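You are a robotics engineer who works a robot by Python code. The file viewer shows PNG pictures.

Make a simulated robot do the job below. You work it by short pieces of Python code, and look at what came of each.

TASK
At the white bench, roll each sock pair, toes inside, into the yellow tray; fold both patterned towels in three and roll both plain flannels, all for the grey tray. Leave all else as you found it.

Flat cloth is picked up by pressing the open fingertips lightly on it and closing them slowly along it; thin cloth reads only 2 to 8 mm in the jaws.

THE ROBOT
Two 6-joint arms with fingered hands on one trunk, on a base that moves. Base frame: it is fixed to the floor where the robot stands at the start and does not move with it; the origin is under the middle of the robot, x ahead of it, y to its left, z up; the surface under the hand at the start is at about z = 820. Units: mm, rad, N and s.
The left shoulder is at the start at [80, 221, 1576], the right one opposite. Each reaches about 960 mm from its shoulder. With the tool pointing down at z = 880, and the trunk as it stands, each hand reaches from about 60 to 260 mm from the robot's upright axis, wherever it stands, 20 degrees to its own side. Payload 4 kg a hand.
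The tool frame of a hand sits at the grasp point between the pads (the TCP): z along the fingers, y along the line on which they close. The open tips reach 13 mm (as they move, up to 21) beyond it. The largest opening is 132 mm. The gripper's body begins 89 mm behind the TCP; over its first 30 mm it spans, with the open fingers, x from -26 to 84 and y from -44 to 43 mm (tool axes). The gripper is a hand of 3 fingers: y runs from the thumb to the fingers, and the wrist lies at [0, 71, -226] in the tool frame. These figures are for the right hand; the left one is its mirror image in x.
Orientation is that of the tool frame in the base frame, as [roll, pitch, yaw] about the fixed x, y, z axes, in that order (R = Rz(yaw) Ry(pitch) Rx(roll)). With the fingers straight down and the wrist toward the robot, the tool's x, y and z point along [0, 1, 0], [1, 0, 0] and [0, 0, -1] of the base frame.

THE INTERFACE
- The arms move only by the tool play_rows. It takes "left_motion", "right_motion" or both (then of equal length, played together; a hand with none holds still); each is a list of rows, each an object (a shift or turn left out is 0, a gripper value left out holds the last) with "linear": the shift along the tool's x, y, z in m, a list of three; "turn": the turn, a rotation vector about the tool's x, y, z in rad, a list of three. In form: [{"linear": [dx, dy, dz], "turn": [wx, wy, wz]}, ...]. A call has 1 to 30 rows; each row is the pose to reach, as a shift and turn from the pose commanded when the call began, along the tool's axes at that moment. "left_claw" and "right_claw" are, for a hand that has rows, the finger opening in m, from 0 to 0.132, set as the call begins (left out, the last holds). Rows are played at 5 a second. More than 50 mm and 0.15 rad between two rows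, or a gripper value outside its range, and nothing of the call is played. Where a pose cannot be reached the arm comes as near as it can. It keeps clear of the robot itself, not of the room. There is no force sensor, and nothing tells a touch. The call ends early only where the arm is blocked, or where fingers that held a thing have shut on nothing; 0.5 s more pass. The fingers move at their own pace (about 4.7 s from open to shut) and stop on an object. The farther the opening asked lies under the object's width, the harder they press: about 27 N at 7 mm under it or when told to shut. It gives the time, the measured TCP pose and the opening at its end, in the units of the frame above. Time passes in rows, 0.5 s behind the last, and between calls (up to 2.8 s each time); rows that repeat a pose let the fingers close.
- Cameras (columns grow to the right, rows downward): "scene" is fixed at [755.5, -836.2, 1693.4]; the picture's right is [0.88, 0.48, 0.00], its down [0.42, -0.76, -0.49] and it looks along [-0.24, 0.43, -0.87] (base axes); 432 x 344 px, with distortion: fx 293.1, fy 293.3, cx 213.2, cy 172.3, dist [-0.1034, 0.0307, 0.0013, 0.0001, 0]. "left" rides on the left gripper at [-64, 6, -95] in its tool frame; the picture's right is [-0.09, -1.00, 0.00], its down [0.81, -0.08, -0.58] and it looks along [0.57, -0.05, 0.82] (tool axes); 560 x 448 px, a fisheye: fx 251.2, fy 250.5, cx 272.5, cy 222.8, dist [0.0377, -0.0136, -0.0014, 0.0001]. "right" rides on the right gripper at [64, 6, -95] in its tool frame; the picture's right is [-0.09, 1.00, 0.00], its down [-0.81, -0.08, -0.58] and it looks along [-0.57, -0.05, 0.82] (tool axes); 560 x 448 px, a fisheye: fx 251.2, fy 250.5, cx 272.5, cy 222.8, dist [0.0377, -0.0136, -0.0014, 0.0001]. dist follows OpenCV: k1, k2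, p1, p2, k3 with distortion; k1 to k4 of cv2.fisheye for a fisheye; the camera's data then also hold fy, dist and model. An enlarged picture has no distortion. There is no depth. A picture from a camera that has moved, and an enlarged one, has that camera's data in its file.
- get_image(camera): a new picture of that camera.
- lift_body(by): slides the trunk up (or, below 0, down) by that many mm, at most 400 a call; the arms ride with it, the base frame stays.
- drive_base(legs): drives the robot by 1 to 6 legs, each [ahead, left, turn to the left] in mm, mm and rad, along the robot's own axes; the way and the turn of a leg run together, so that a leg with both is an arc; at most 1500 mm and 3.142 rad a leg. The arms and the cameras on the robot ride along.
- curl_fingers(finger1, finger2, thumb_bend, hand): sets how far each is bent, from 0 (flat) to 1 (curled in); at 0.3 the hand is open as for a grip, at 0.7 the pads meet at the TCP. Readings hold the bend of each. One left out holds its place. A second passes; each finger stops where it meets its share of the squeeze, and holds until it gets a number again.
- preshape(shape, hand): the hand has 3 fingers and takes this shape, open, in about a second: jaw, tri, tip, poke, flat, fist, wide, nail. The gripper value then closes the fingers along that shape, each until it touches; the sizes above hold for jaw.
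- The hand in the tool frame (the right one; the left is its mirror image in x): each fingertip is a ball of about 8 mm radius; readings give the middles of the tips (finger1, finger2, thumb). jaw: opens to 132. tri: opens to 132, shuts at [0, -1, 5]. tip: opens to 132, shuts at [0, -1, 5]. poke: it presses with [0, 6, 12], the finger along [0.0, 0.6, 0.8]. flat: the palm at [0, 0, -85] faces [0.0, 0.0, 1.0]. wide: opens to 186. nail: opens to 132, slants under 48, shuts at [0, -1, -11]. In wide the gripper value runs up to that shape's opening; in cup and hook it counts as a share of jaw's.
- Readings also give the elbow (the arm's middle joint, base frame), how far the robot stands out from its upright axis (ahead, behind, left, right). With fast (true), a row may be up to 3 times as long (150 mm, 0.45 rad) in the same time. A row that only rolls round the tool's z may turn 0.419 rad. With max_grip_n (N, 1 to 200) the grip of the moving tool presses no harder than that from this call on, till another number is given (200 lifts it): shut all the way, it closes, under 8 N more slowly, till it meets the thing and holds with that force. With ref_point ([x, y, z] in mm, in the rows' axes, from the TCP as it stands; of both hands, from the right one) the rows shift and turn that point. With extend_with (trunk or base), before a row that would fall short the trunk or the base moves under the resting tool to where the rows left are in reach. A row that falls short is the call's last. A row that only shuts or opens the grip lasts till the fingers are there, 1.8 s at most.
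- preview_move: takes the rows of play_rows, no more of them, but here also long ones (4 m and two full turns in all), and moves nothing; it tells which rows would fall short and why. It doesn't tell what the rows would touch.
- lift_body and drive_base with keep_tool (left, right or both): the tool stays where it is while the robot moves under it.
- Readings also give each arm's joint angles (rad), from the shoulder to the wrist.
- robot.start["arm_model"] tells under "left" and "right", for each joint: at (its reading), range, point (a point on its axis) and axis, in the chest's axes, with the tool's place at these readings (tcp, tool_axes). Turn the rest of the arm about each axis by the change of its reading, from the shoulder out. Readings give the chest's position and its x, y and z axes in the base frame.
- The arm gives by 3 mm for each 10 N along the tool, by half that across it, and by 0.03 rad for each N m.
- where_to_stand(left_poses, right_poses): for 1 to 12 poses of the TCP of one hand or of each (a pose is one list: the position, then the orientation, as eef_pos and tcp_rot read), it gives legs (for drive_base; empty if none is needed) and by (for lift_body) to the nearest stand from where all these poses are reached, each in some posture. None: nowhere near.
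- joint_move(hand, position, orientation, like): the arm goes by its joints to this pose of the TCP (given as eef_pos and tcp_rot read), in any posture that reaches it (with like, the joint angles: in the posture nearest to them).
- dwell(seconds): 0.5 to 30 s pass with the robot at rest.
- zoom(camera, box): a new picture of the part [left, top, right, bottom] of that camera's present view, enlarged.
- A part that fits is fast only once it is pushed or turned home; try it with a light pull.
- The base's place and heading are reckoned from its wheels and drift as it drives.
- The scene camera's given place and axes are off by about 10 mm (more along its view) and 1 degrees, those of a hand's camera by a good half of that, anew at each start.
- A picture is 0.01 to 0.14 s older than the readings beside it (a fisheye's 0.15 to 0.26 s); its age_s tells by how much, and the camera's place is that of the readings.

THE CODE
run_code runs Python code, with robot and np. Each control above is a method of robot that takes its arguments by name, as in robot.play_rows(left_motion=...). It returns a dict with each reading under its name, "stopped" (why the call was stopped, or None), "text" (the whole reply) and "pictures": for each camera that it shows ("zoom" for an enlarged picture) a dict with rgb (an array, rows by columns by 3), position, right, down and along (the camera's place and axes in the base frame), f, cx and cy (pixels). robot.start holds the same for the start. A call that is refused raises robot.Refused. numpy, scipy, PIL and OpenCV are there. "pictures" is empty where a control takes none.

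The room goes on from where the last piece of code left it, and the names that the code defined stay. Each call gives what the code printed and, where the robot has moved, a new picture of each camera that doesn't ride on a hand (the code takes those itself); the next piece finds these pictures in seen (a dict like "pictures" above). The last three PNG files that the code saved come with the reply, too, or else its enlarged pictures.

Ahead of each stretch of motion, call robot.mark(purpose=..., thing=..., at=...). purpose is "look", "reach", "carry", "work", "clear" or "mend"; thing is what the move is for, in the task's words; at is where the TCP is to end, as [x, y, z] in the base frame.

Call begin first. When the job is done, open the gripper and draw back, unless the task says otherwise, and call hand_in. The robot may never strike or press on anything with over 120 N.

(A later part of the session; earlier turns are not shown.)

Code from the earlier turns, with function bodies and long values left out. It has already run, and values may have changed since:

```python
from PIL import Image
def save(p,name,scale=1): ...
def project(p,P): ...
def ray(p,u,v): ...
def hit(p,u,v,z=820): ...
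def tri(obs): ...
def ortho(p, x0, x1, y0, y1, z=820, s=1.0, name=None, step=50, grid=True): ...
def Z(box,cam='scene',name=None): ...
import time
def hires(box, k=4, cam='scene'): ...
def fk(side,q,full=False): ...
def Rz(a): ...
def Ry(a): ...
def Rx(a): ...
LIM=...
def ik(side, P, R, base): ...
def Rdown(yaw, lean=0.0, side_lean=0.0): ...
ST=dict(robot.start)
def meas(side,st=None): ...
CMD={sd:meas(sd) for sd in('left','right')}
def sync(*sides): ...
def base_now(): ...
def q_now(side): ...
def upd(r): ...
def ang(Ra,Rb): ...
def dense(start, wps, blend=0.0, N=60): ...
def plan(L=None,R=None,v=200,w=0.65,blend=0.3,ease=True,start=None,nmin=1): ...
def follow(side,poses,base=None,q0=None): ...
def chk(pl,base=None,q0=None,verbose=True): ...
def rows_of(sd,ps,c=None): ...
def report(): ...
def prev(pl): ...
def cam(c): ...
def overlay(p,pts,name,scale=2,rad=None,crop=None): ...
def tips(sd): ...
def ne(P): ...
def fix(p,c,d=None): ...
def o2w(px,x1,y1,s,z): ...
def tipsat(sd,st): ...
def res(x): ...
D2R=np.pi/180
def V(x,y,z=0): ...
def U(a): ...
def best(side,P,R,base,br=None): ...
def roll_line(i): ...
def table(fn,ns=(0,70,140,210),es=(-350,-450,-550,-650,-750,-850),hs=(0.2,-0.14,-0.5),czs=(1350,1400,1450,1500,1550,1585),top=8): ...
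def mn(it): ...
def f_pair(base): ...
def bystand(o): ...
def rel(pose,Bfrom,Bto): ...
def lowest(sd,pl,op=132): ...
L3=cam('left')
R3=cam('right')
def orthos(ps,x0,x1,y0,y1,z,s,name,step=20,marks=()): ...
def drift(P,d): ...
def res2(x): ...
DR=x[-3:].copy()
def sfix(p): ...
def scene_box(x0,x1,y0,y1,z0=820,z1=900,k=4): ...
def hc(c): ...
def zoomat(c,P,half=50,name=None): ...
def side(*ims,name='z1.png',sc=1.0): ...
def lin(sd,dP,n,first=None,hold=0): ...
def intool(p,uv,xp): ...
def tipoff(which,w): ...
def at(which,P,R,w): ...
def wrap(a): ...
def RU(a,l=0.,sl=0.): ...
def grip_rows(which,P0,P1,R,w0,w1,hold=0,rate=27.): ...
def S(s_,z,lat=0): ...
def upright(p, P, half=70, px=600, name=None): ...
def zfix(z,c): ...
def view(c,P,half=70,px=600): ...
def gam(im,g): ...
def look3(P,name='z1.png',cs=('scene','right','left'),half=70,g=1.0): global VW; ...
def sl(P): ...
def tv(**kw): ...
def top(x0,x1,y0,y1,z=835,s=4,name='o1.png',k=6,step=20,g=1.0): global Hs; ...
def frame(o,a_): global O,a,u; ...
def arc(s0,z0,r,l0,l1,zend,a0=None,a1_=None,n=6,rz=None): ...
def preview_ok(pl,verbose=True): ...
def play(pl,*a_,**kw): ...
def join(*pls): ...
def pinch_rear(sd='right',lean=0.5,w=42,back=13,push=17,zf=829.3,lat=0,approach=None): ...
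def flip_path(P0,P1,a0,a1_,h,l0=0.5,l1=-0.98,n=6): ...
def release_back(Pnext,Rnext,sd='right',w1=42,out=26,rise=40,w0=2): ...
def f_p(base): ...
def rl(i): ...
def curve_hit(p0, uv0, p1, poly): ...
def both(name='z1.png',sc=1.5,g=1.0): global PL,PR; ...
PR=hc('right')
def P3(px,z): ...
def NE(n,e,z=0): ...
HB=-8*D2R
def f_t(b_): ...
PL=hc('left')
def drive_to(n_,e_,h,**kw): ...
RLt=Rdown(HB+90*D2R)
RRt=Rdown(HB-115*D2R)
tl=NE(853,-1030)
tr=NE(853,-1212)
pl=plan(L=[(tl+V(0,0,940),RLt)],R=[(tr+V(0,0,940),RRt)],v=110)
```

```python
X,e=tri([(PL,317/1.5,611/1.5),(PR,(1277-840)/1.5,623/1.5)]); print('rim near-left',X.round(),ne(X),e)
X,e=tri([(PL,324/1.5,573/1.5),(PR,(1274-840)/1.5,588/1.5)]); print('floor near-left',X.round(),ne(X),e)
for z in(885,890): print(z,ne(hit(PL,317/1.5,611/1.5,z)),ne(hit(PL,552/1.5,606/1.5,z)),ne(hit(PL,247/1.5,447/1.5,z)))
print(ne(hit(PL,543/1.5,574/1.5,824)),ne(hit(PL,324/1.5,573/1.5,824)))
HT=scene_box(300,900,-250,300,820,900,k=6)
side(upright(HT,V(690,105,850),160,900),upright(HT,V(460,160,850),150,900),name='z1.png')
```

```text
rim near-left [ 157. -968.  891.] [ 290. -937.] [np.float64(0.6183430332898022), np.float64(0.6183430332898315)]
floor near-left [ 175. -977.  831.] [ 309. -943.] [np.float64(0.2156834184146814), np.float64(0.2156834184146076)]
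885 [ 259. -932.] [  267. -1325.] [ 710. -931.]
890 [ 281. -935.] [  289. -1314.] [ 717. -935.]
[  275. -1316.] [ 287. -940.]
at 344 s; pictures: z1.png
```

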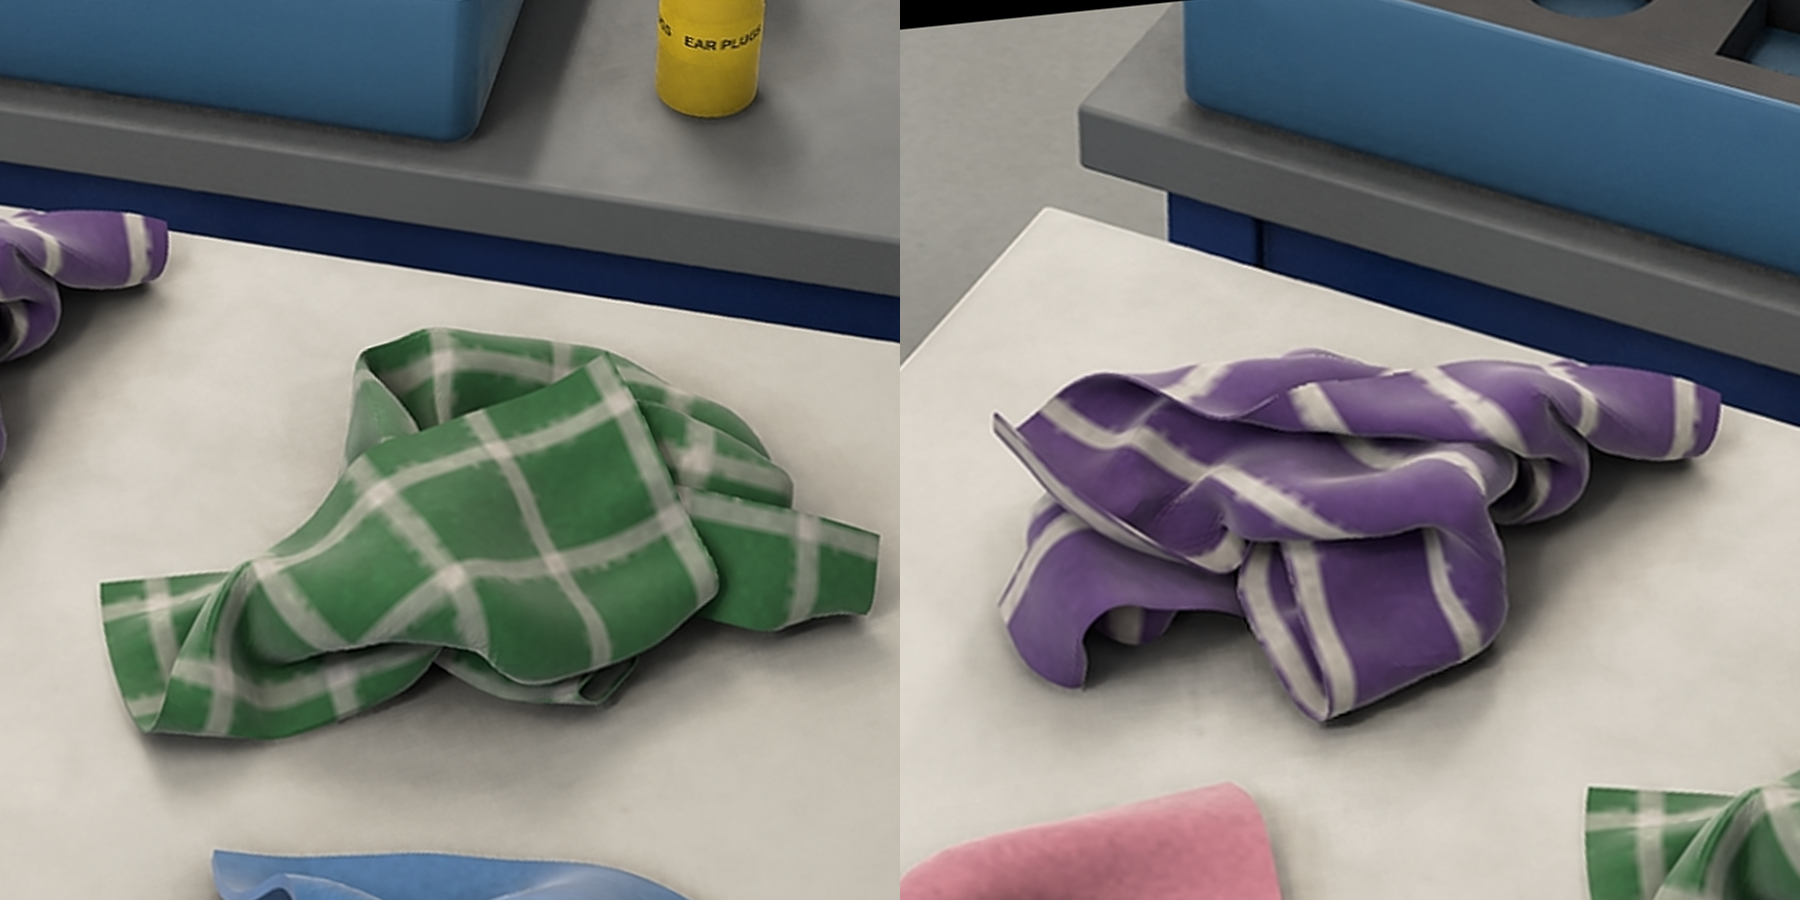

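```python
def path_margin(side,poses,base):
    # best over start branches of the min margin along the path, and the biggest joint step
    out=(-9,None,None)
    for q,m,e in ik(side,*poses[0],base):
        if m<0: continue
        Qs,Ms,Es=follow(side,poses,base,q); st_=np.abs(np.diff(Qs,axis=0)).max()
        if Ms.min()>out[0]: out=(Ms.min(),q,st_)
    return out
def stroke(x0,x1,y,yaw,l0,l1,h,n=14):
    return [(V(x0+(x1-x0)*(1-np.cos(np.pi*t))/2,y,840+15*t+h*np.sin(np.pi*t)),Rdown(yaw,l0+(l1-l0)*t)) for t in np.linspace(0,1,n)]
print('away, thumb front; right hand')
for cz in(1400,1480,1560):
  for y in(-70,-120):
    for yw in(-180,-165):
        s_=''
        for x0 in range(300,700,50):
            m,q,st_=path_margin('right',stroke(x0,x0+80,y,yw*D2R,0.5,-1.0,30),(0,0,0,cz))
            s_+='%5.2f%s '%(max(m,-0.99),' ' if q is None else ('n' if q[4]<0 else 'p'))
        print(cz,y,yw,s_)
print('toward, fingers front')
for cz in(1400,1480,1560):
  for y in(-70,-120):
    for yw in(-180,-165):
        s_=''
        for x0 in range(400,800,50):
            m,q,st_=path_margin('right',stroke(x0,x0-80,y,yw*D2R,-0.5,0.95,30),(0,0,0,cz))
            s_+='%5.2f%s '%(max(m,-0.99),' ' if q is None else ('n' if q[4]<0 else 'p'))
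        print(cz,y,yw,s_)
```

```text
away, thumb front; right hand
1400 -70 -180  0.07n  0.14n  0.12n -0.99  -0.99  -0.99  -0.99  -0.99  
1400 -70 -165  0.00n -0.04n -0.07n -0.99  -0.99  -0.99  -0.99  -0.99  
1400 -120 -180  0.05n  0.06n  0.04n  0.02n -0.99  -0.99  -0.99  -0.99  
1400 -120 -165 -0.10n -0.13n -0.16n -0.99  -0.99  -0.99  -0.99  -0.99  
1480 -70 -180  0.17n  0.13n -0.99  -0.99  -0.99  -0.99  -0.99  -0.99  
1480 -70 -165 -0.01n -0.05n -0.99  -0.99  -0.99  -0.99  -0.99  -0.99  
1480 -120 -180  0.07n  0.05n  0.02n -0.99  -0.99  -0.99  -0.99  -0.99  
1480 -120 -165 -0.10n -0.13n -0.16n -0.99  -0.99  -0.99  -0.99  -0.99  
1560 -70 -180  0.14n -0.99  -0.99  -0.99  -0.99  -0.99  -0.99  -0.99  
1560 -70 -165 -0.02n -0.99  -0.99  -0.99  -0.99  -0.99  -0.99  -0.99  
1560 -120 -180  0.05n -0.99  -0.99  -0.99  -0.99  -0.99  -0.99  -0.99  
1560 -120 -165 -0.11n -0.99  -0.99  -0.99  -0.99  -0.99  -0.99  -0.99  
toward, fingers front
1400 -70 -180  0.23n  0.19n  0.16n  0.14n  0.12n  0.11n -0.99  -0.99  
1400 -70 -165  0.00n -0.99  -0.99  -0.99  -0.99  -0.99  -0.99  -0.99  
1400 -120 -180  0.11n  0.08n  0.06n  0.05n  0.03n  0.03n -0.99  -0.99  
1400 -120 -165 -0.99  -0.99  -0.99  -0.99  -0.99  -0.99  -0.99  -0.99  
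1480 -70 -180  0.25n  0.21n  0.18n  0.15n  0.14n -0.99  -0.99  -0.99  
1480 -70 -165  0.01n -0.99  -0.99  -0.99  -0.99  -0.99  -0.99  -0.99  
1480 -120 -180  0.12n  0.10n  0.07n  0.06n  0.05n -0.99  -0.99  -0.99  
1480 -120 -165 -0.99  -0.99  -0.99  -0.99  -0.99  -0.99  -0.99  -0.99  
1560 -70 -180  0.27n  0.23n  0.20n -0.99  -0.99  -0.99  -0.99  -0.99  
1560 -70 -165  0.02n -0.99  -0.99  -0.99  -0.99  -0.99  -0.99  -0.99  
1560 -120 -180  0.14n  0.11n  0.09n  0.08n -0.99  -0.99  -0.99  -0.99  
1560 -120 -165 -0.99  -0.99  -0.99  -0.99  -0.99  -0.99  -0.99  -0.99
at 344 s; pictures: none, as the robot has not moved
```

```python
def pm2(side,poses,base,sign=1):
    best_=-9
    for q,m,e in ik(side,*poses[0],base):
        if m<0 or q[4]>0 or q[5]*sign<0: continue
        Qs,Ms,Es=follow(side,poses,base,q); best_=max(best_,Ms.min())
    return best_
def stroke2(C,ua,adv,yaw,l0,l1,h,n=7):
    return [(C+U(ua)*adv*(1-np.cos(np.pi*t))/2+V(0,0,840+15*t+h*np.sin(np.pi*t)),Rdown(yaw,l0+(l1-l0)*t)) for t in np.linspace(0,1,n)]
res_=[]
t0=time.time()
for ua in(50,70,90,105):
  for cz in(1430,1500,1570):
    for cx in(350,420,490,560):
      for cy in(-200,-100,0,100):
        uu=ua*D2R; C=V(cx,cy); lat=U(uu+np.pi/2); ms=[]
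        for sp in(78,115):
            mr=pm2('right',stroke2(C-lat*sp,uu,90,uu-np.pi,0.5,-0.95,30),(0,0,0,cz))
            ml=pm2('left',stroke2(C+lat*sp,uu,90,uu,-0.5,0.85,30),(0,0,0,cz)) if mr>-0.2 else -9
            ms+=[mr,ml]
        res_.append((min(ms[:2]),min(ms),ua,cz,cx,cy,*ms))
res_.sort(reverse=True)
for r in res_[:25]: print(np.round(r,2))
print(time.time()-t0)
```

```text
[   0.39   -9.     70.   1500.    420.   -200.      0.4     0.39   -9.     -9.  ]
[   0.36   -9.    105.   1430.    420.      0.      0.38    0.36   -9.     -9.  ]
[   0.36    0.36   70.   1500.    350.   -200.      0.36    0.44    0.38    0.44]
[   0.36    0.28   90.   1500.    350.   -100.      0.39    0.36    0.41    0.28]
[   0.36   -9.     70.   1570.    350.   -200.      0.36    0.45   -9.     -9.  ]
[   0.35    0.35   90.   1430.    420.   -100.      0.35    0.48    0.37    0.41]
[   0.33    0.33   70.   1430.    420.   -200.      0.33    0.37    0.37    0.37]
[   0.3     0.23   90.   1570.    350.   -200.      0.3     0.31    0.36    0.23]
[   0.28   -9.     90.   1500.    420.   -100.      0.28    0.5    -9.     -9.  ]
[   0.27    0.26   90.   1430.    350.   -100.      0.27    0.34    0.31    0.26]
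[   0.25    0.25   90.   1500.    420.   -200.      0.25    0.41    0.3     0.34]
[   0.24    0.24   70.   1430.    350.   -200.      0.24    0.43    0.29    0.43]
[   0.24    0.16  105.   1500.    420.   -100.      0.29    0.24    0.35    0.16]
[   0.24   -9.    105.   1500.    350.      0.      0.32    0.24   -9.     -9.  ]
[   0.24    0.24  105.   1430.    490.   -100.      0.24    0.34    0.31    0.27]
[   0.23    0.23   90.   1430.    490.   -200.      0.23    0.5     0.29    0.44]
[   0.22    0.13  105.   1430.    350.      0.      0.34    0.22    0.38    0.13]
[   0.2    -9.     90.   1430.    490.   -100.      0.2     0.49   -9.     -9.  ]
[   0.2    -9.     70.   1430.    490.   -200.      0.2     0.34   -9.     -9.  ]
[   0.18    0.15  105.   1430.    420.   -100.      0.18    0.22    0.22    0.15]
[   0.17    0.17   90.   1500.    350.   -200.      0.17    0.28    0.21    0.2 ]
[   0.17   -9.     90.   1500.    490.   -200.      0.23    0.17   -9.     -9.  ]
[   0.15    0.11   70.   1500.    350.   -100.      0.42    0.15    0.28    0.11]
[   0.15    0.15   90.   1430.    420.   -200.      0.15    0.38    0.19    0.32]
[   0.13    0.07  105.   1500.    420.   -200.      0.13    0.14    0.23    0.07]
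0.2374565601348877
at 344 s; pictures: none, as the robot has not moved
```

```python
import inspect
report()
```

```text
  left [  701.  -1139.4   940.1] err [-0.3 -0.7  0.1] 0.004 w 97.9 q [-0.23  0.44  1.32  0.61 -1.41  2.07] |  right [  676.5 -1318.7   940.4] err [0.5 0.3 0.4] 0.003 w 102.7 q [-0.01  0.56  1.12  0.69 -1.54  1.78] | t 344.0
at 344 s; pictures: none, as the robot has not moved
```

```python
HT=scene_box(300,900,-260,320,820,900,k=5)
Image.fromarray(HT['rgb']).save('z1.png'); print(HT['rgb'].shape)
ortho(HT,300,900,-260,320,z=830,s=2,name='o1.png',step=50)
```

```text
(882, 1076, 3)
at 344 s; pictures: z1.png, o1.png
```

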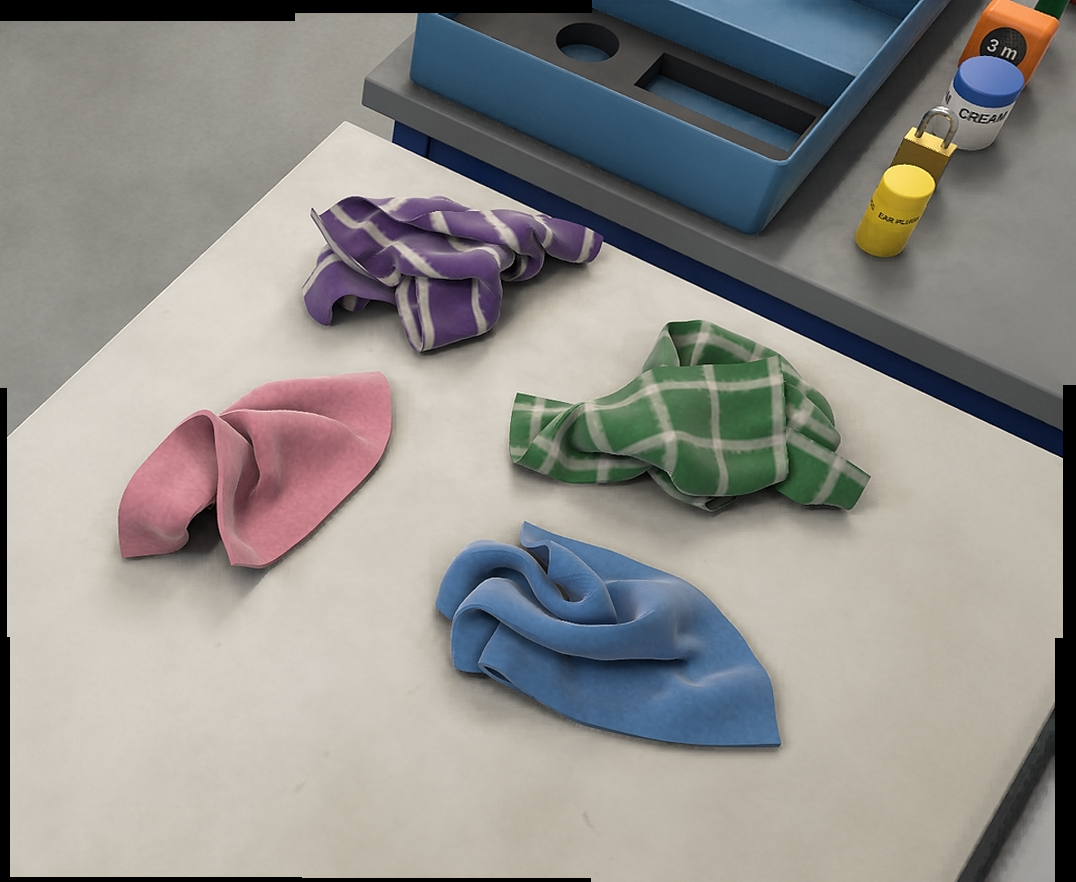

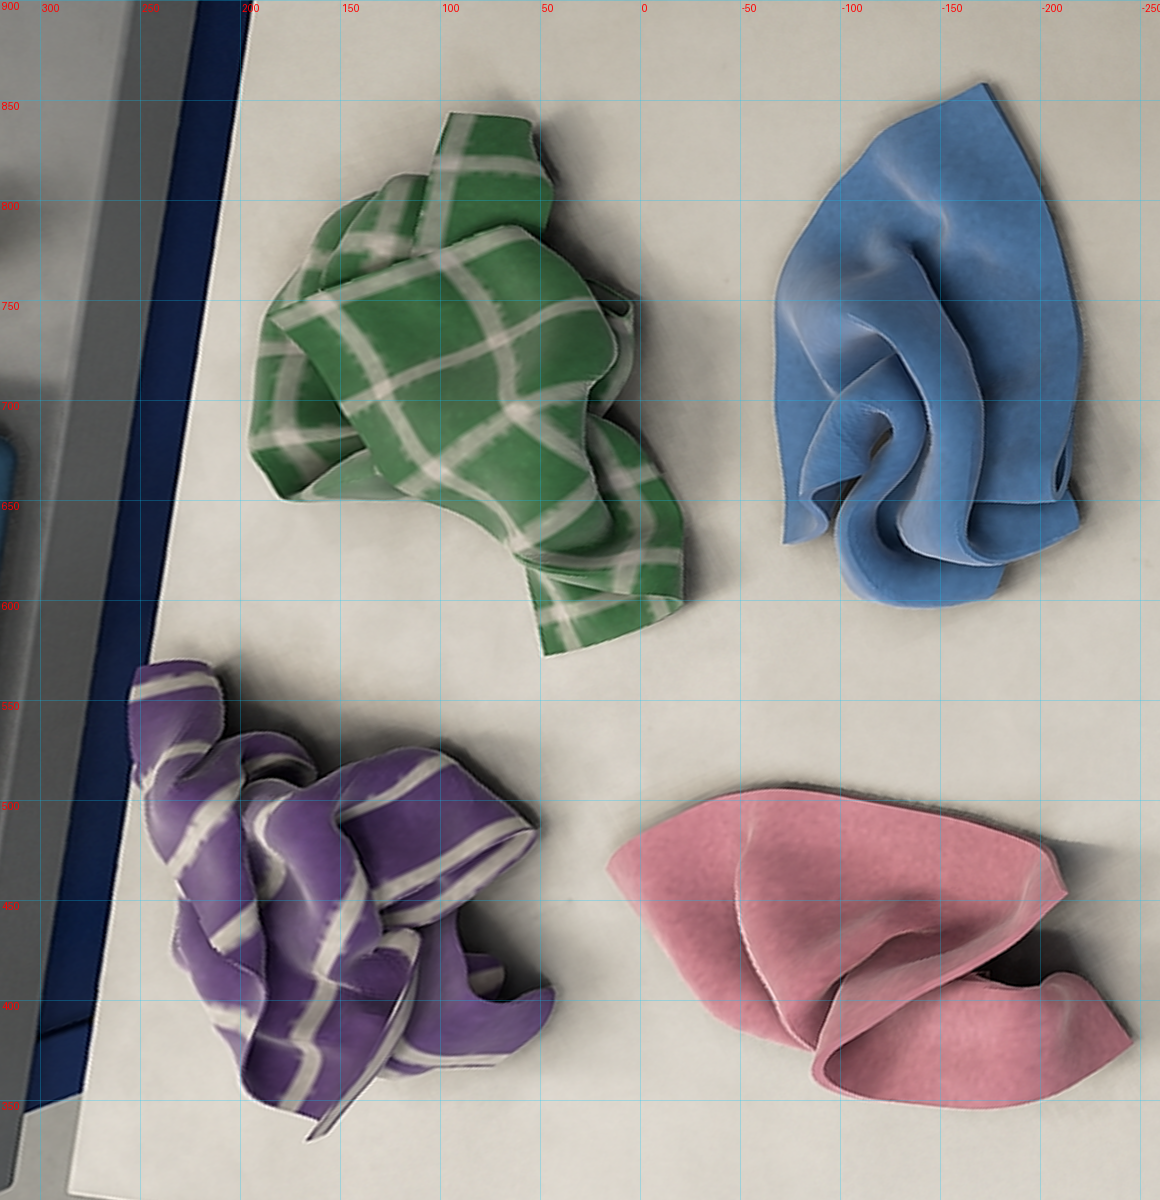

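```python
HG=scene_box(560,860,-30,210,820,890,k=6); HP=scene_box(320,580,30,270,820,890,k=6)
def up(a,k): return np.array(Image.fromarray(a).resize((int(a.shape[1]*k),int(a.shape[0]*k)),Image.LANCZOS))
Image.fromarray(up(gam(HG['rgb'],0.85),2)).save('z1.png'); Image.fromarray(up(gam(HP['rgb'],0.8),2)).save('z2.png')
print(HG['rgb'].shape,HP['rgb'].shape,L3['rgb'].shape,DR, L3['position'],R3['position'])
Image.fromarray(up(np.hstack([L3['rgb'],R3['rgb']]),1.6)).save('z3.png')
```

```text
(504, 620, 3) (427, 524, 3) (448, 560, 3) [ 4.11664393 -2.08805579  0.00841393] [ 714.7  216.1 1085.3] [ 710.2 -160.2 1087.5]
at 344 s; pictures: z1.png, z2.png, z3.png
```

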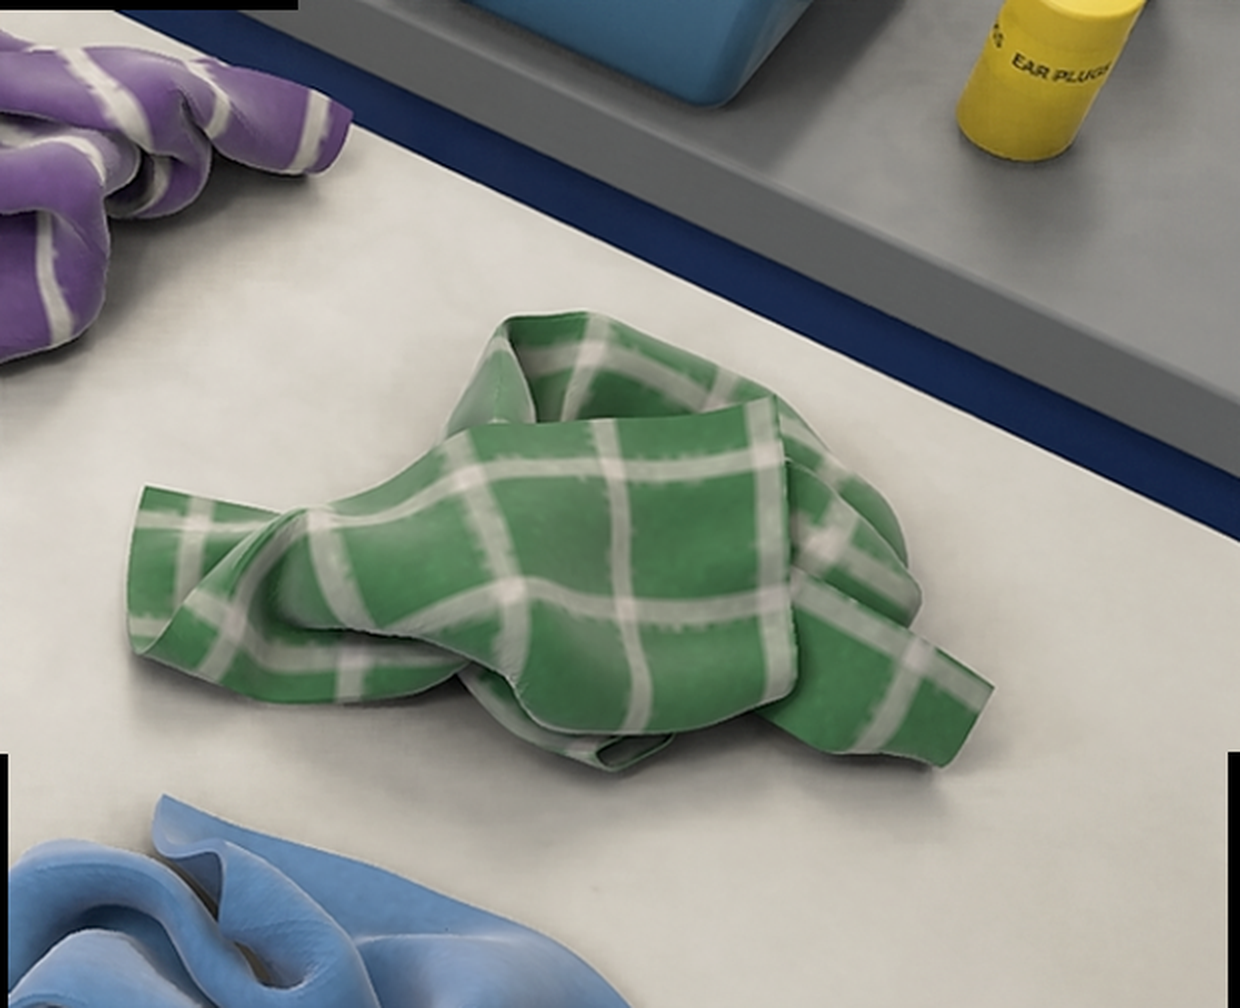

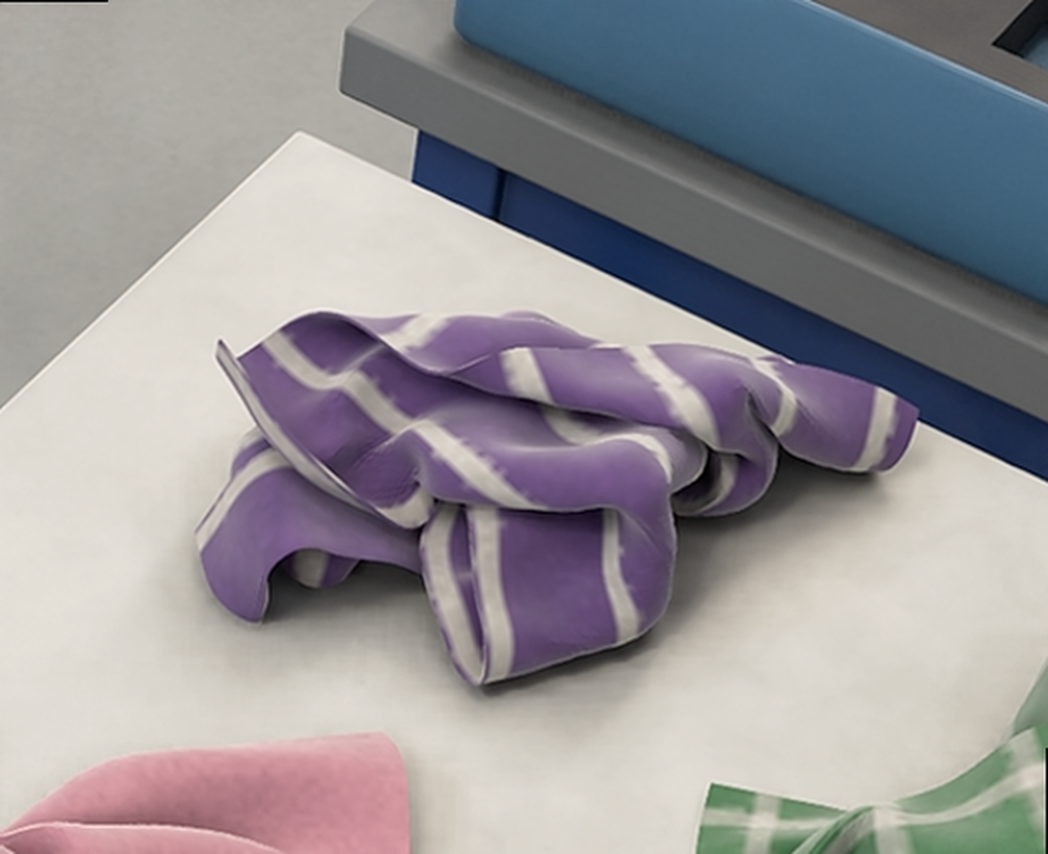

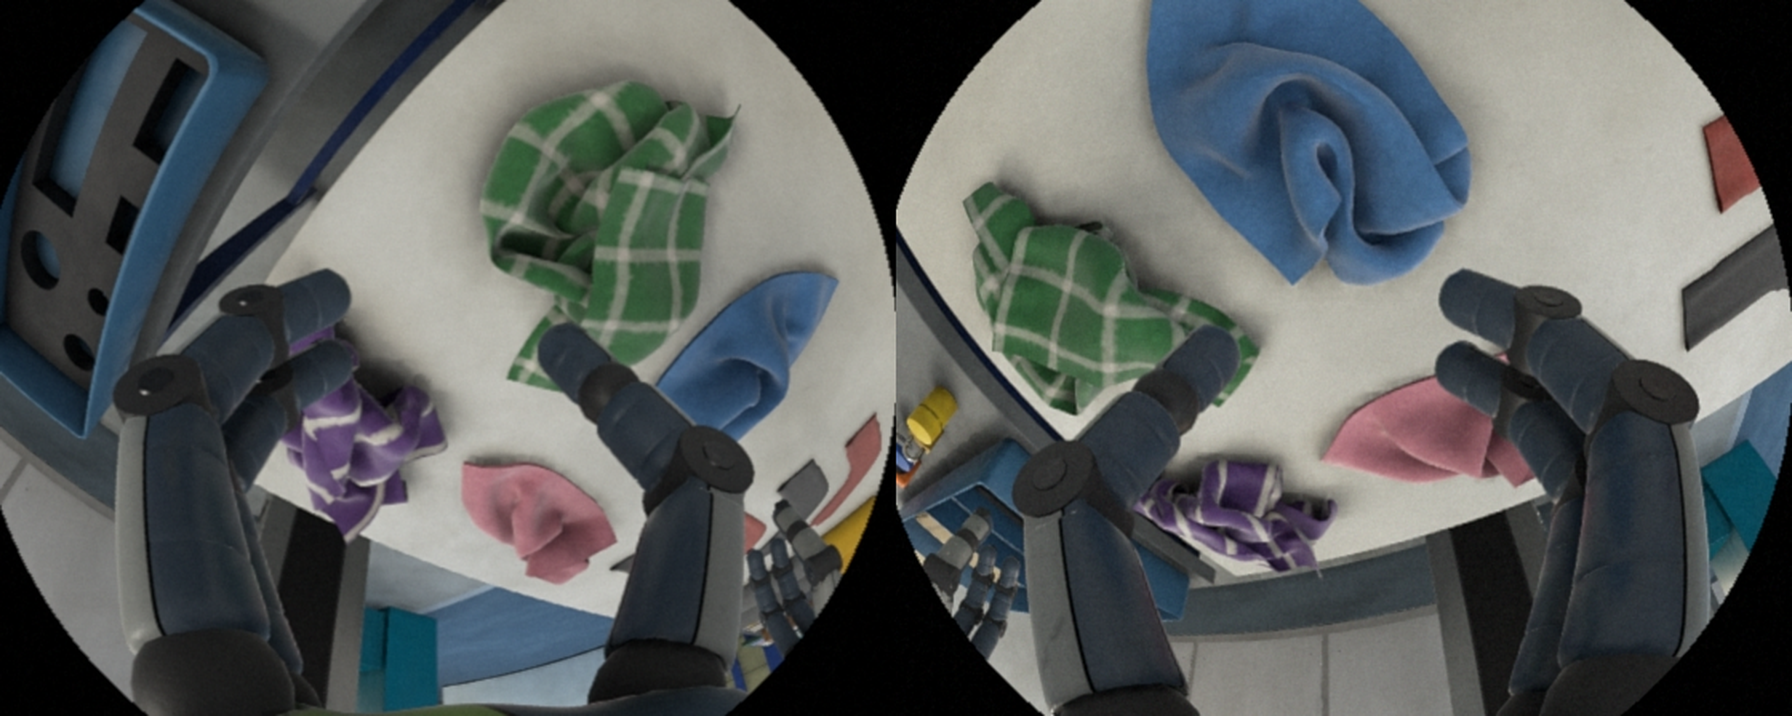

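```python
import itertools
A_=V(583,45,833); B_=V(742,135,885)
def bestb(side,P,R,base): return best(side,P,R,base,br=lambda q:q[4]<0 and q[5]>0)
def f(base):
    return min(bestb('right',A_,Rdown(-158*D2R),base),bestb('left',B_,Rdown(110*D2R,0.7),base),bestb('right',A_+V(0,0,170),Rdown(-158*D2R),base))
o=table(f,ns=(100,150,200),es=(-100,-160,-220),hs=(-0.3,-0.14,0,0.15,0.3),czs=(1400,1450,1500,1550,1585),top=15)
print(LIM, base_now())
# hanging poses in robot frame
b0=(0,0,0,1585)
for z in (1150,1250,1350):
    for sd,P,yaw in (('right',V(380,-110,z),-70),('left',V(690,5,z),110)):
        print(z,sd,[(l,s_,round(bestb(sd,P,Rdown(yaw*D2R,l,s_),b0),2)) for l in(0,0.5,1.0) for s_ in(-0.5,0,0.5)])
```

```text
[  -1.   200.  -100.     0.3 1585. ]
   [  -1.   200.  -100.     0.3 1550. ]
   [  -1.   200.  -100.     0.3 1500. ]
   [  -1.   200.  -100.     0.3 1450. ]
   [  -1.   200.  -100.     0.3 1400. ]
   [  -1.    200.   -100.      0.15 1585.  ]
   [  -1.    200.   -100.      0.15 1550.  ]
   [  -1.    200.   -100.      0.15 1500.  ]
   [  -1.    200.   -100.      0.15 1450.  ]
   [  -1.    200.   -100.      0.15 1400.  ]
   [  -1  200 -100    0 1585]
   [  -1  200 -100    0 1550]
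   [  -1  200 -100    0 1500]
   [  -1  200 -100    0 1450]
   [  -1  200 -100    0 1400]
[[-1.8675   1.8675 ]
 [-1.15192  2.16421]
 [ 0.03491  2.56563]
 [-2.86234  2.86234]
 [-2.00713  2.00713]
 [-3.00197  3.00197]] (118.6, -926.3, -0.405, 1464.6)
1150 right [(0, -0.5, np.float64(0.15)), (0, 0, np.float64(-0.16)), (0, 0.5, np.float64(-0.37)), (0.5, -0.5, np.float64(0.12)), (0.5, 0, np.float64(-0.14)), (0.5, 0.5, np.float64(-0.35)), (1.0, -0.5, np.float64(0.07)), (1.0, 0, np.float64(-0.16)), (1.0, 0.5, np.float64(-0.38))]
1150 left [(0, -0.5, -1), (0, 0, np.float64(0.58)), (0, 0.5, np.float64(0.86)), (0.5, -0.5, -1), (0.5, 0, np.float64(0.76)), (0.5, 0.5, np.float64(0.97)), (1.0, -0.5, -1), (1.0, 0, np.float64(0.78)), (1.0, 0.5, np.float64(1.06))]
1250 right [(0, -0.5, np.float64(-0.04)), (0, 0, np.float64(-0.34)), (0, 0.5, np.float64(-0.49)), (0.5, -0.5, np.float64(0.07)), (0.5, 0, np.float64(-0.17)), (0.5, 0.5, np.float64(-0.34)), (1.0, -0.5, np.float64(0.15)), (1.0, 0, np.float64(-0.07)), (1.0, 0.5, np.float64(-0.26))]
1250 left [(0, -0.5, np.float64(0.27)), (0, 0, np.float64(0.39)), (0, 0.5, np.float64(0.62)), (0.5, -0.5, np.float64(0.41)), (0.5, 0, np.float64(0.63)), (0.5, 0.5, np.float64(0.78)), (1.0, -0.5, np.float64(0.37)), (1.0, 0, np.float64(0.81)), (1.0, 0.5, np.float64(0.86))]
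1350 right [(0, -0.5, np.float64(-0.23)), (0, 0, np.float64(-0.45)), (0, 0.5, np.float64(-0.52)), (0.5, -0.5, np.float64(0.01)), (0.5, 0, np.float64(-0.13)), (0.5, 0.5, np.float64(-0.27)), (1.0, -0.5, np.float64(0.23)), (1.0, 0, np.float64(0.06)), (1.0, 0.5, np.float64(-0.11))]
1350 left [(0, -0.5, np.float64(0.23)), (0, 0, np.float64(0.23)), (0, 0.5, np.float64(0.4)), (0.5, -0.5, np.float64(0.34)), (0.5, 0, np.float64(0.52)), (0.5, 0.5, np.float64(0.67)), (1.0, -0.5, np.float64(0.42)), (1.0, 0, np.float64(0.81)), (1.0, 0.5, np.float64(0.68))]
at 344 s; pictures: none, as the robot has not moved
```

```python
b=(*NE(180,-130)[:2],0.1,1500)
for sd,P,yaws,l in(('right',A_,(-170,-158,-140,-120,-100,-75),0),('left',B_,(90,110,130,150),0.7),('left',B_,(90,110,130,150),0.0)):
    for y in yaws:
        print(sd,y,l,[(np.round(q,2).tolist(),round(float(m),2)) for q,m,e in ik(sd,P,Rdown(y*D2R,l),b) if m>-0.3])
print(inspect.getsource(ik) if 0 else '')
```

```text
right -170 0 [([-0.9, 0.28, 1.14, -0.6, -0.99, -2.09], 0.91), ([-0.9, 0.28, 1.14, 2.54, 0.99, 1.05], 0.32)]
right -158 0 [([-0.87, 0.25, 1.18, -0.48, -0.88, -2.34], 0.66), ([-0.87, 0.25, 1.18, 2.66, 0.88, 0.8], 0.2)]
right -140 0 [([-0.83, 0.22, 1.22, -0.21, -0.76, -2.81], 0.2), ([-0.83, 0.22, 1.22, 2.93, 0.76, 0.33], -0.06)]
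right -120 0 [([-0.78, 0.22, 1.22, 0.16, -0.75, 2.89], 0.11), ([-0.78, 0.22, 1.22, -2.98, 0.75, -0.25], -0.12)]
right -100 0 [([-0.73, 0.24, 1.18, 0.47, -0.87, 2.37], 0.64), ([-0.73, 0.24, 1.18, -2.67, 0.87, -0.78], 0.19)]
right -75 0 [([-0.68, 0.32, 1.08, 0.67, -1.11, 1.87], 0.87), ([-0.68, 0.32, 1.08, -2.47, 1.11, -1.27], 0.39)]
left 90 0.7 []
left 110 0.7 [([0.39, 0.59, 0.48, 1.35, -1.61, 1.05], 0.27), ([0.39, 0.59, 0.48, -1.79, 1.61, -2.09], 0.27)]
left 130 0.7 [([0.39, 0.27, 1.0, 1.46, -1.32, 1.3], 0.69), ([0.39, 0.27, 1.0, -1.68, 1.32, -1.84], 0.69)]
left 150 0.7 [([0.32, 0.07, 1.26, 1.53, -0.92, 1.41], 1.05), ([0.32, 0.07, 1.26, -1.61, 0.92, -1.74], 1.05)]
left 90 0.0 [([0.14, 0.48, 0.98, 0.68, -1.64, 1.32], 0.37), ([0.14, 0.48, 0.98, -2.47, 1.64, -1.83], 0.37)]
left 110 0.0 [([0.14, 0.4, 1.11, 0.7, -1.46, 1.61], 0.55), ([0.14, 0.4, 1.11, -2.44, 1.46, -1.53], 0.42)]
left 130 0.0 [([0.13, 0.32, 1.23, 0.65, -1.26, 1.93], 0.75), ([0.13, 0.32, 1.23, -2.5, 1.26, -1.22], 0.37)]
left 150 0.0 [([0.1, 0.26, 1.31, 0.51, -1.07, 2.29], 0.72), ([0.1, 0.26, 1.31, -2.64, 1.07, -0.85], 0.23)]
at 344 s; pictures: none, as the robot has not moved
```

```python
def laypts(L,x0=720):
    return [V(x0-60,0,820+L+40),V(x0,0,820+L),V(x0-L/3,0,820+2*L/3),V(x0-2*L/3,0,820+L/3),V(x0-L/2,0,930),V(x0-L/3,0,845)]
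for cz in(1450,1520,1585):
    b=(0,0,0,cz); print('chest',cz)
    for sd,y,opts in(('left',160,[(150,0.3),(150,0.8),(130,0.3),(130,0.8),(165,0.8)]),('right',-160,[(0,-0.4),(0,-0.8),(-25,-0.4),(-25,-0.8),(-45,-0.3),(-45,0),(25,-0.8)])):
        for yaw,l in opts:
            print('  ',sd,yaw,l,[round(float(bestb(sd,P+V(0,y),Rdown(yaw*D2R,l),b)),2) for P in laypts(480)])
```

```text
chest 1450
   left 150 0.3 [0.05, 0.15, 0.19, 0.2, 0.5, 0.68]
   left 150 0.8 [0.11, 0.24, 0.27, 0.36, 0.63, 1.0]
   left 130 0.3 [0.16, 0.31, 0.34, 0.27, 0.58, 0.93]
   left 130 0.8 [0.33, 0.51, 0.43, 0.45, 0.75, 0.86]
   left 165 0.8 [-0.05, 0.01, 0.14, 0.33, 0.59, 0.64]
   right 0 -0.4 [-0.86, -0.64, -0.72, -0.39, -0.23, 0.07]
   right 0 -0.8 [-0.66, -0.45, -0.38, 0.14, 0.24, 0.49]
   right -25 -0.4 [-0.78, -0.57, -0.65, -0.32, -0.17, 0.12]
   right -25 -0.8 [-0.63, -0.42, -0.38, 0.08, 0.21, 0.47]
   right -45 -0.3 [-0.66, -0.47, -0.56, -0.29, -0.14, 0.15]
   right -45 0 [-0.59, -0.42, -0.56, -0.42, -0.27, 0.02]
   right 25 -0.8 [-1.0, -1.0, -1.0, -1.0, -1.0, -1.0]
chest 1520
   left 150 0.3 [0.11, 0.2, 0.28, 0.39, 0.65, 0.91]
   left 150 0.8 [0.24, 0.37, 0.41, 0.55, 0.79, 0.84]
   left 130 0.3 [0.25, 0.4, 0.48, 0.45, 0.77, 1.05]
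   left 130 0.8 [0.48, 0.66, 0.57, 0.66, 0.79, 0.73]
   left 165 0.8 [0.01, 0.07, 0.29, 0.48, 0.59, 0.26]
   right 0 -0.4 [-0.77, -0.55, -0.55, -0.17, -0.03, 0.28]
   right 0 -0.8 [-0.53, -0.33, -0.17, 0.36, 0.45, 0.7]
   right -25 -0.4 [-0.69, -0.48, -0.48, -0.11, 0.03, 0.34]
   right -25 -0.8 [-0.51, -0.3, -0.17, 0.3, 0.42, 0.69]
   right -45 -0.3 [-0.59, -0.39, -0.42, -0.09, 0.05, 0.36]
   right -45 0 [-0.55, -0.36, -0.47, -0.26, -0.11, 0.25]
   right 25 -0.8 [-1.0, -1.0, -1.0, -1.0, -1.0, -1.0]
chest 1585
   left 150 0.3 [0.17, 0.26, 0.37, 0.59, 0.84, 0.85]
   left 150 0.8 [0.37, 0.52, 0.57, 0.61, 0.86, 0.46]
   left 130 0.3 [0.34, 0.5, 0.62, 0.65, 0.99, 0.71]
   left 130 0.8 [0.64, 0.82, 0.72, 0.66, 0.78, -1.0]
   left 165 0.8 [0.07, 0.15, 0.52, 0.27, 0.27, 0.08]
   right 0 -0.4 [-0.66, -0.44, -0.38, 0.02, 0.16, 0.53]
   right 0 -0.8 [-0.4, -0.19, 0.02, 0.54, 0.64, 0.89]
   right -25 -0.4 [-0.59, -0.38, -0.32, 0.08, 0.22, 0.58]
   right -25 -0.8 [-0.38, -0.18, 0.01, 0.49, 0.61, 0.81]
   right -45 -0.3 [-0.5, -0.29, -0.27, 0.09, 0.23, 0.47]
   right -45 0 [-0.5, -0.28, -0.35, -0.11, 0.06, -1.0]
   right 25 -0.8 [-1.0, -1.0, -1.0, -1.0, -1.0, -1.0]
at 344 s; pictures: none, as the robot has not moved
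```

```python
def f(base):
    return min(bestb('left',A_,Rdown(125*D2R),base),bestb('left',A_+V(0,0,170),Rdown(125*D2R),base),bestb('right',B_,Rdown(-35*D2R,0.),base),bestb('right',B_,Rdown(-70*D2R,-0.3),base),bestb('right',B_+V(0,0,130),Rdown(-50*D2R,0.),base))
o=table(f,ns=(80,130,180),es=(-100,-160,-220),hs=(0.15,0.3,0.5,0.7),czs=(1450,1500,1550,1585),top=15)
for cz in(1520,1585):
    b=(0,0,0,cz); print('chest',cz)
    for sd,y,opts in(('right',-160,[(-130,0.3),(-130,0.6),(-145,0.5)]),):
        for yaw,l in opts:
            print('  ',sd,yaw,l,[round(float(bestb(sd,P+V(0,y),Rdown(yaw*D2R,l),b)),2) for P in laypts(480)])
```

```text
[   0.29  180.   -160.      0.7  1500.  ]
   [   0.29  180.   -100.      0.7  1550.  ]
   [   0.26  180.   -100.      0.5  1500.  ]
   [   0.21  130.   -160.      0.7  1450.  ]
   [   0.19  180.   -160.      0.7  1450.  ]
   [   0.19  130.   -100.      0.7  1500.  ]
   [   0.19  130.   -100.      0.5  1450.  ]
   [   0.18  180.   -100.      0.7  1500.  ]
   [   0.16  180.   -100.      0.5  1450.  ]
   [   0.12   80.   -100.      0.7  1450.  ]
   [   0.1  130.  -100.     0.7 1450. ]
   [   0.09  180.   -100.      0.7  1450.  ]
   [  -1.   180.  -100.     0.7 1585. ]
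   [  -1.   180.  -100.     0.5 1585. ]
   [  -1.   180.  -100.     0.5 1550. ]
chest 1520
   right -130 0.3 [0.24, 0.4, 0.48, 0.46, 0.78, 1.04]
   right -130 0.6 [0.39, 0.56, 0.52, 0.56, 0.86, 0.91]
   right -145 0.5 [0.19, 0.31, 0.41, 0.45, 0.75, 1.09]
chest 1585
   right -130 0.3 [0.34, 0.49, 0.61, 0.65, 0.98, 0.71]
   right -130 0.6 [0.52, 0.68, 0.66, 0.76, 0.9, 0.47]
   right -145 0.5 [0.29, 0.41, 0.54, 0.66, 0.9, 0.74]
at 344 s; pictures: none, as the robot has not moved
```

```python
def toframe(P,R,b_from,b_to):
    # pose that rides with the robot from stand b_from to b_to
    M=Rz(b_to[2]-b_from[2]); return (M@(P-V(b_from[0],b_from[1]))+V(b_to[0],b_to[1])+V(0,0,b_to[3]-b_from[3]),M@R)
bn=base_now(); x_,y_,h_=ST['robot x, y, heading']; print(bn,(x_,y_,h_))
off=V(bn[0]-x_,bn[1]-y_); 
bg=(*(NE(180,-115)+Rz(0.55-h_)@off)[:2],0.55,1505); b1=(bn[0],bn[1],bn[2],1505)
LA=(A_+V(0,0,165),Rdown(125*D2R)); RB=(B_+V(0,0,130),Rdown(-55*D2R,-0.15))
l_=toframe(*LA,bg,b1); r_=toframe(*RB,bg,b1); print(l_[0].round(),r_[0].round())
st={sd:(CMD[sd][0]+V(0,0,40),CMD[sd][1]) for sd in CMD}
pl=plan(L=[l_],R=[r_],start=st,v=180); chk(pl,base=b1)
print([round(np.linalg.norm(a[0]-b[0])) for a,b in zip(pl['left'],pl['right'])])
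```

```text
(118.6, -926.3, -0.405, 1464.6) (112.7, -924.0, -0.405)
[  506. -1161.   998.] [  671. -1239.  1015.]
left rows 8 min margin 0.50 at 7 [-0.53  0.15  1.78  0.56 -1.5   2.25] end [-0.53  0.15  1.78  0.56 -1.5   2.25] max dq 0.10 elbow zmin 1140
right rows 8 min margin 0.30 at 7 [-0.2   0.54  1.27  0.55 -1.7   1.81] end [-0.2   0.54  1.27  0.55 -1.7   1.81] max dq 0.03 elbow zmin 1204
[177, 165, 152, 147, 153, 167, 179, 183]
at 344 s; pictures: none, as the robot has not moved
```

```python
robot.mark(purpose='reach',thing='green checked towel, two corners of one edge',at=[float(v) for v in LA[0]])
upd(robot.lift_body(by=40)); sync()
pl=plan(L=[(V(590,-1120,1000),Rdown(76*D2R)),l_],R=[((CMD['right'][0]+r_[0])/2+V(0,-10,5),CMD['right'][1]),r_],v=180)
play(pl,lc=40,rc=50)
def legs_to(pts):
    x_,y_,h_=ST['robot x, y, heading']; P=V(x_,y_); out=[]
    for n_,e_,h in pts:
        d=NE(n_,e_)-P; d[2]=0; dh=h-h_; k=1 if abs(dh)<1e-4 else (dh/2)/np.sin(dh/2); c=Rz(-h_-dh/2)@d*k
        out.append([float(c[0]),float(c[1]),float(dh)]); P=P+d; h_=h
    return out
def drive_via(pts,**kw):
    r=upd(robot.drive_base(legs=legs_to(pts),**kw)); sync()
    print('drive',r['stopped'],ST['robot x, y, heading'],ne(V(*ST['robot x, y, heading'][:2])),ST['time'])
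drive_via([(130,-520,0.05),(180,-115,0.55)]); report()
both(g=0.8)
```

```text
left [  506.3 -1161.3   999. ] err [ 0.4 -0.1  1. ] 0.002 w 39.6 q [-0.53  0.15  1.79  0.56 -1.51  2.25] |  right [  671.8 -1238.6  1015.5] err [0.6 0.4 0.5] 0.005 w 49.0 q [-0.2   0.54  1.28  0.55 -1.71  1.83] | t 347.3
drive None [160.5, -123.8, 0.544] [ 176. -100.] 352.4
  left [582.3  57.3 998.7] err [0. 0. 0.] 0.000 w 39.6 q [-0.53  0.15  1.79  0.56 -1.51  2.25] |  right [ 741.8  145.9 1015.3] err [0. 0. 0.] 0.000 w 49.0 q [-0.2   0.54  1.28  0.55 -1.71  1.83] | t 352.4
at 352 s; pictures: scene, z1.png
```

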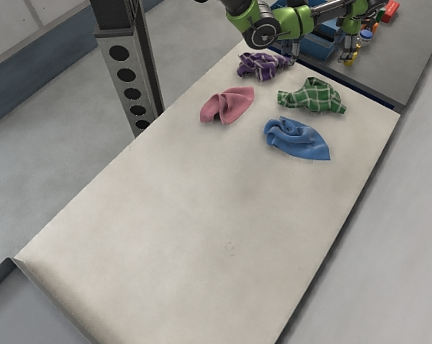

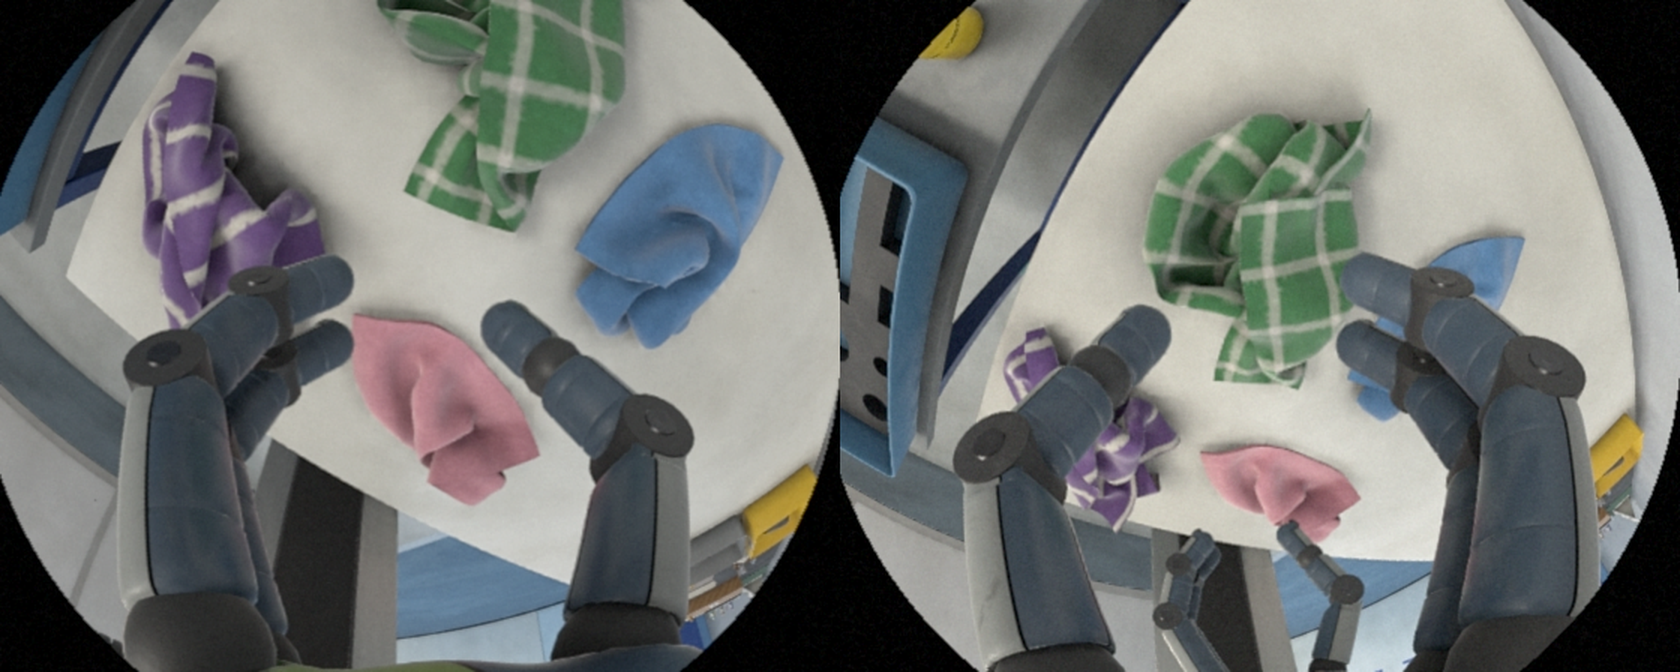

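```python
look3(V(575,58,822),'z1.png',half=60,g=0.85); VA=dict(VW)
look3(V(742,135,880),'z2.png',half=70,g=0.85); VB=dict(VW)
look3(V(858,-160,822),'z3.png',half=60,g=0.85); VC=dict(VW)
```

```text
at 352 s; pictures: z1.png, z2.png, z3.png
```

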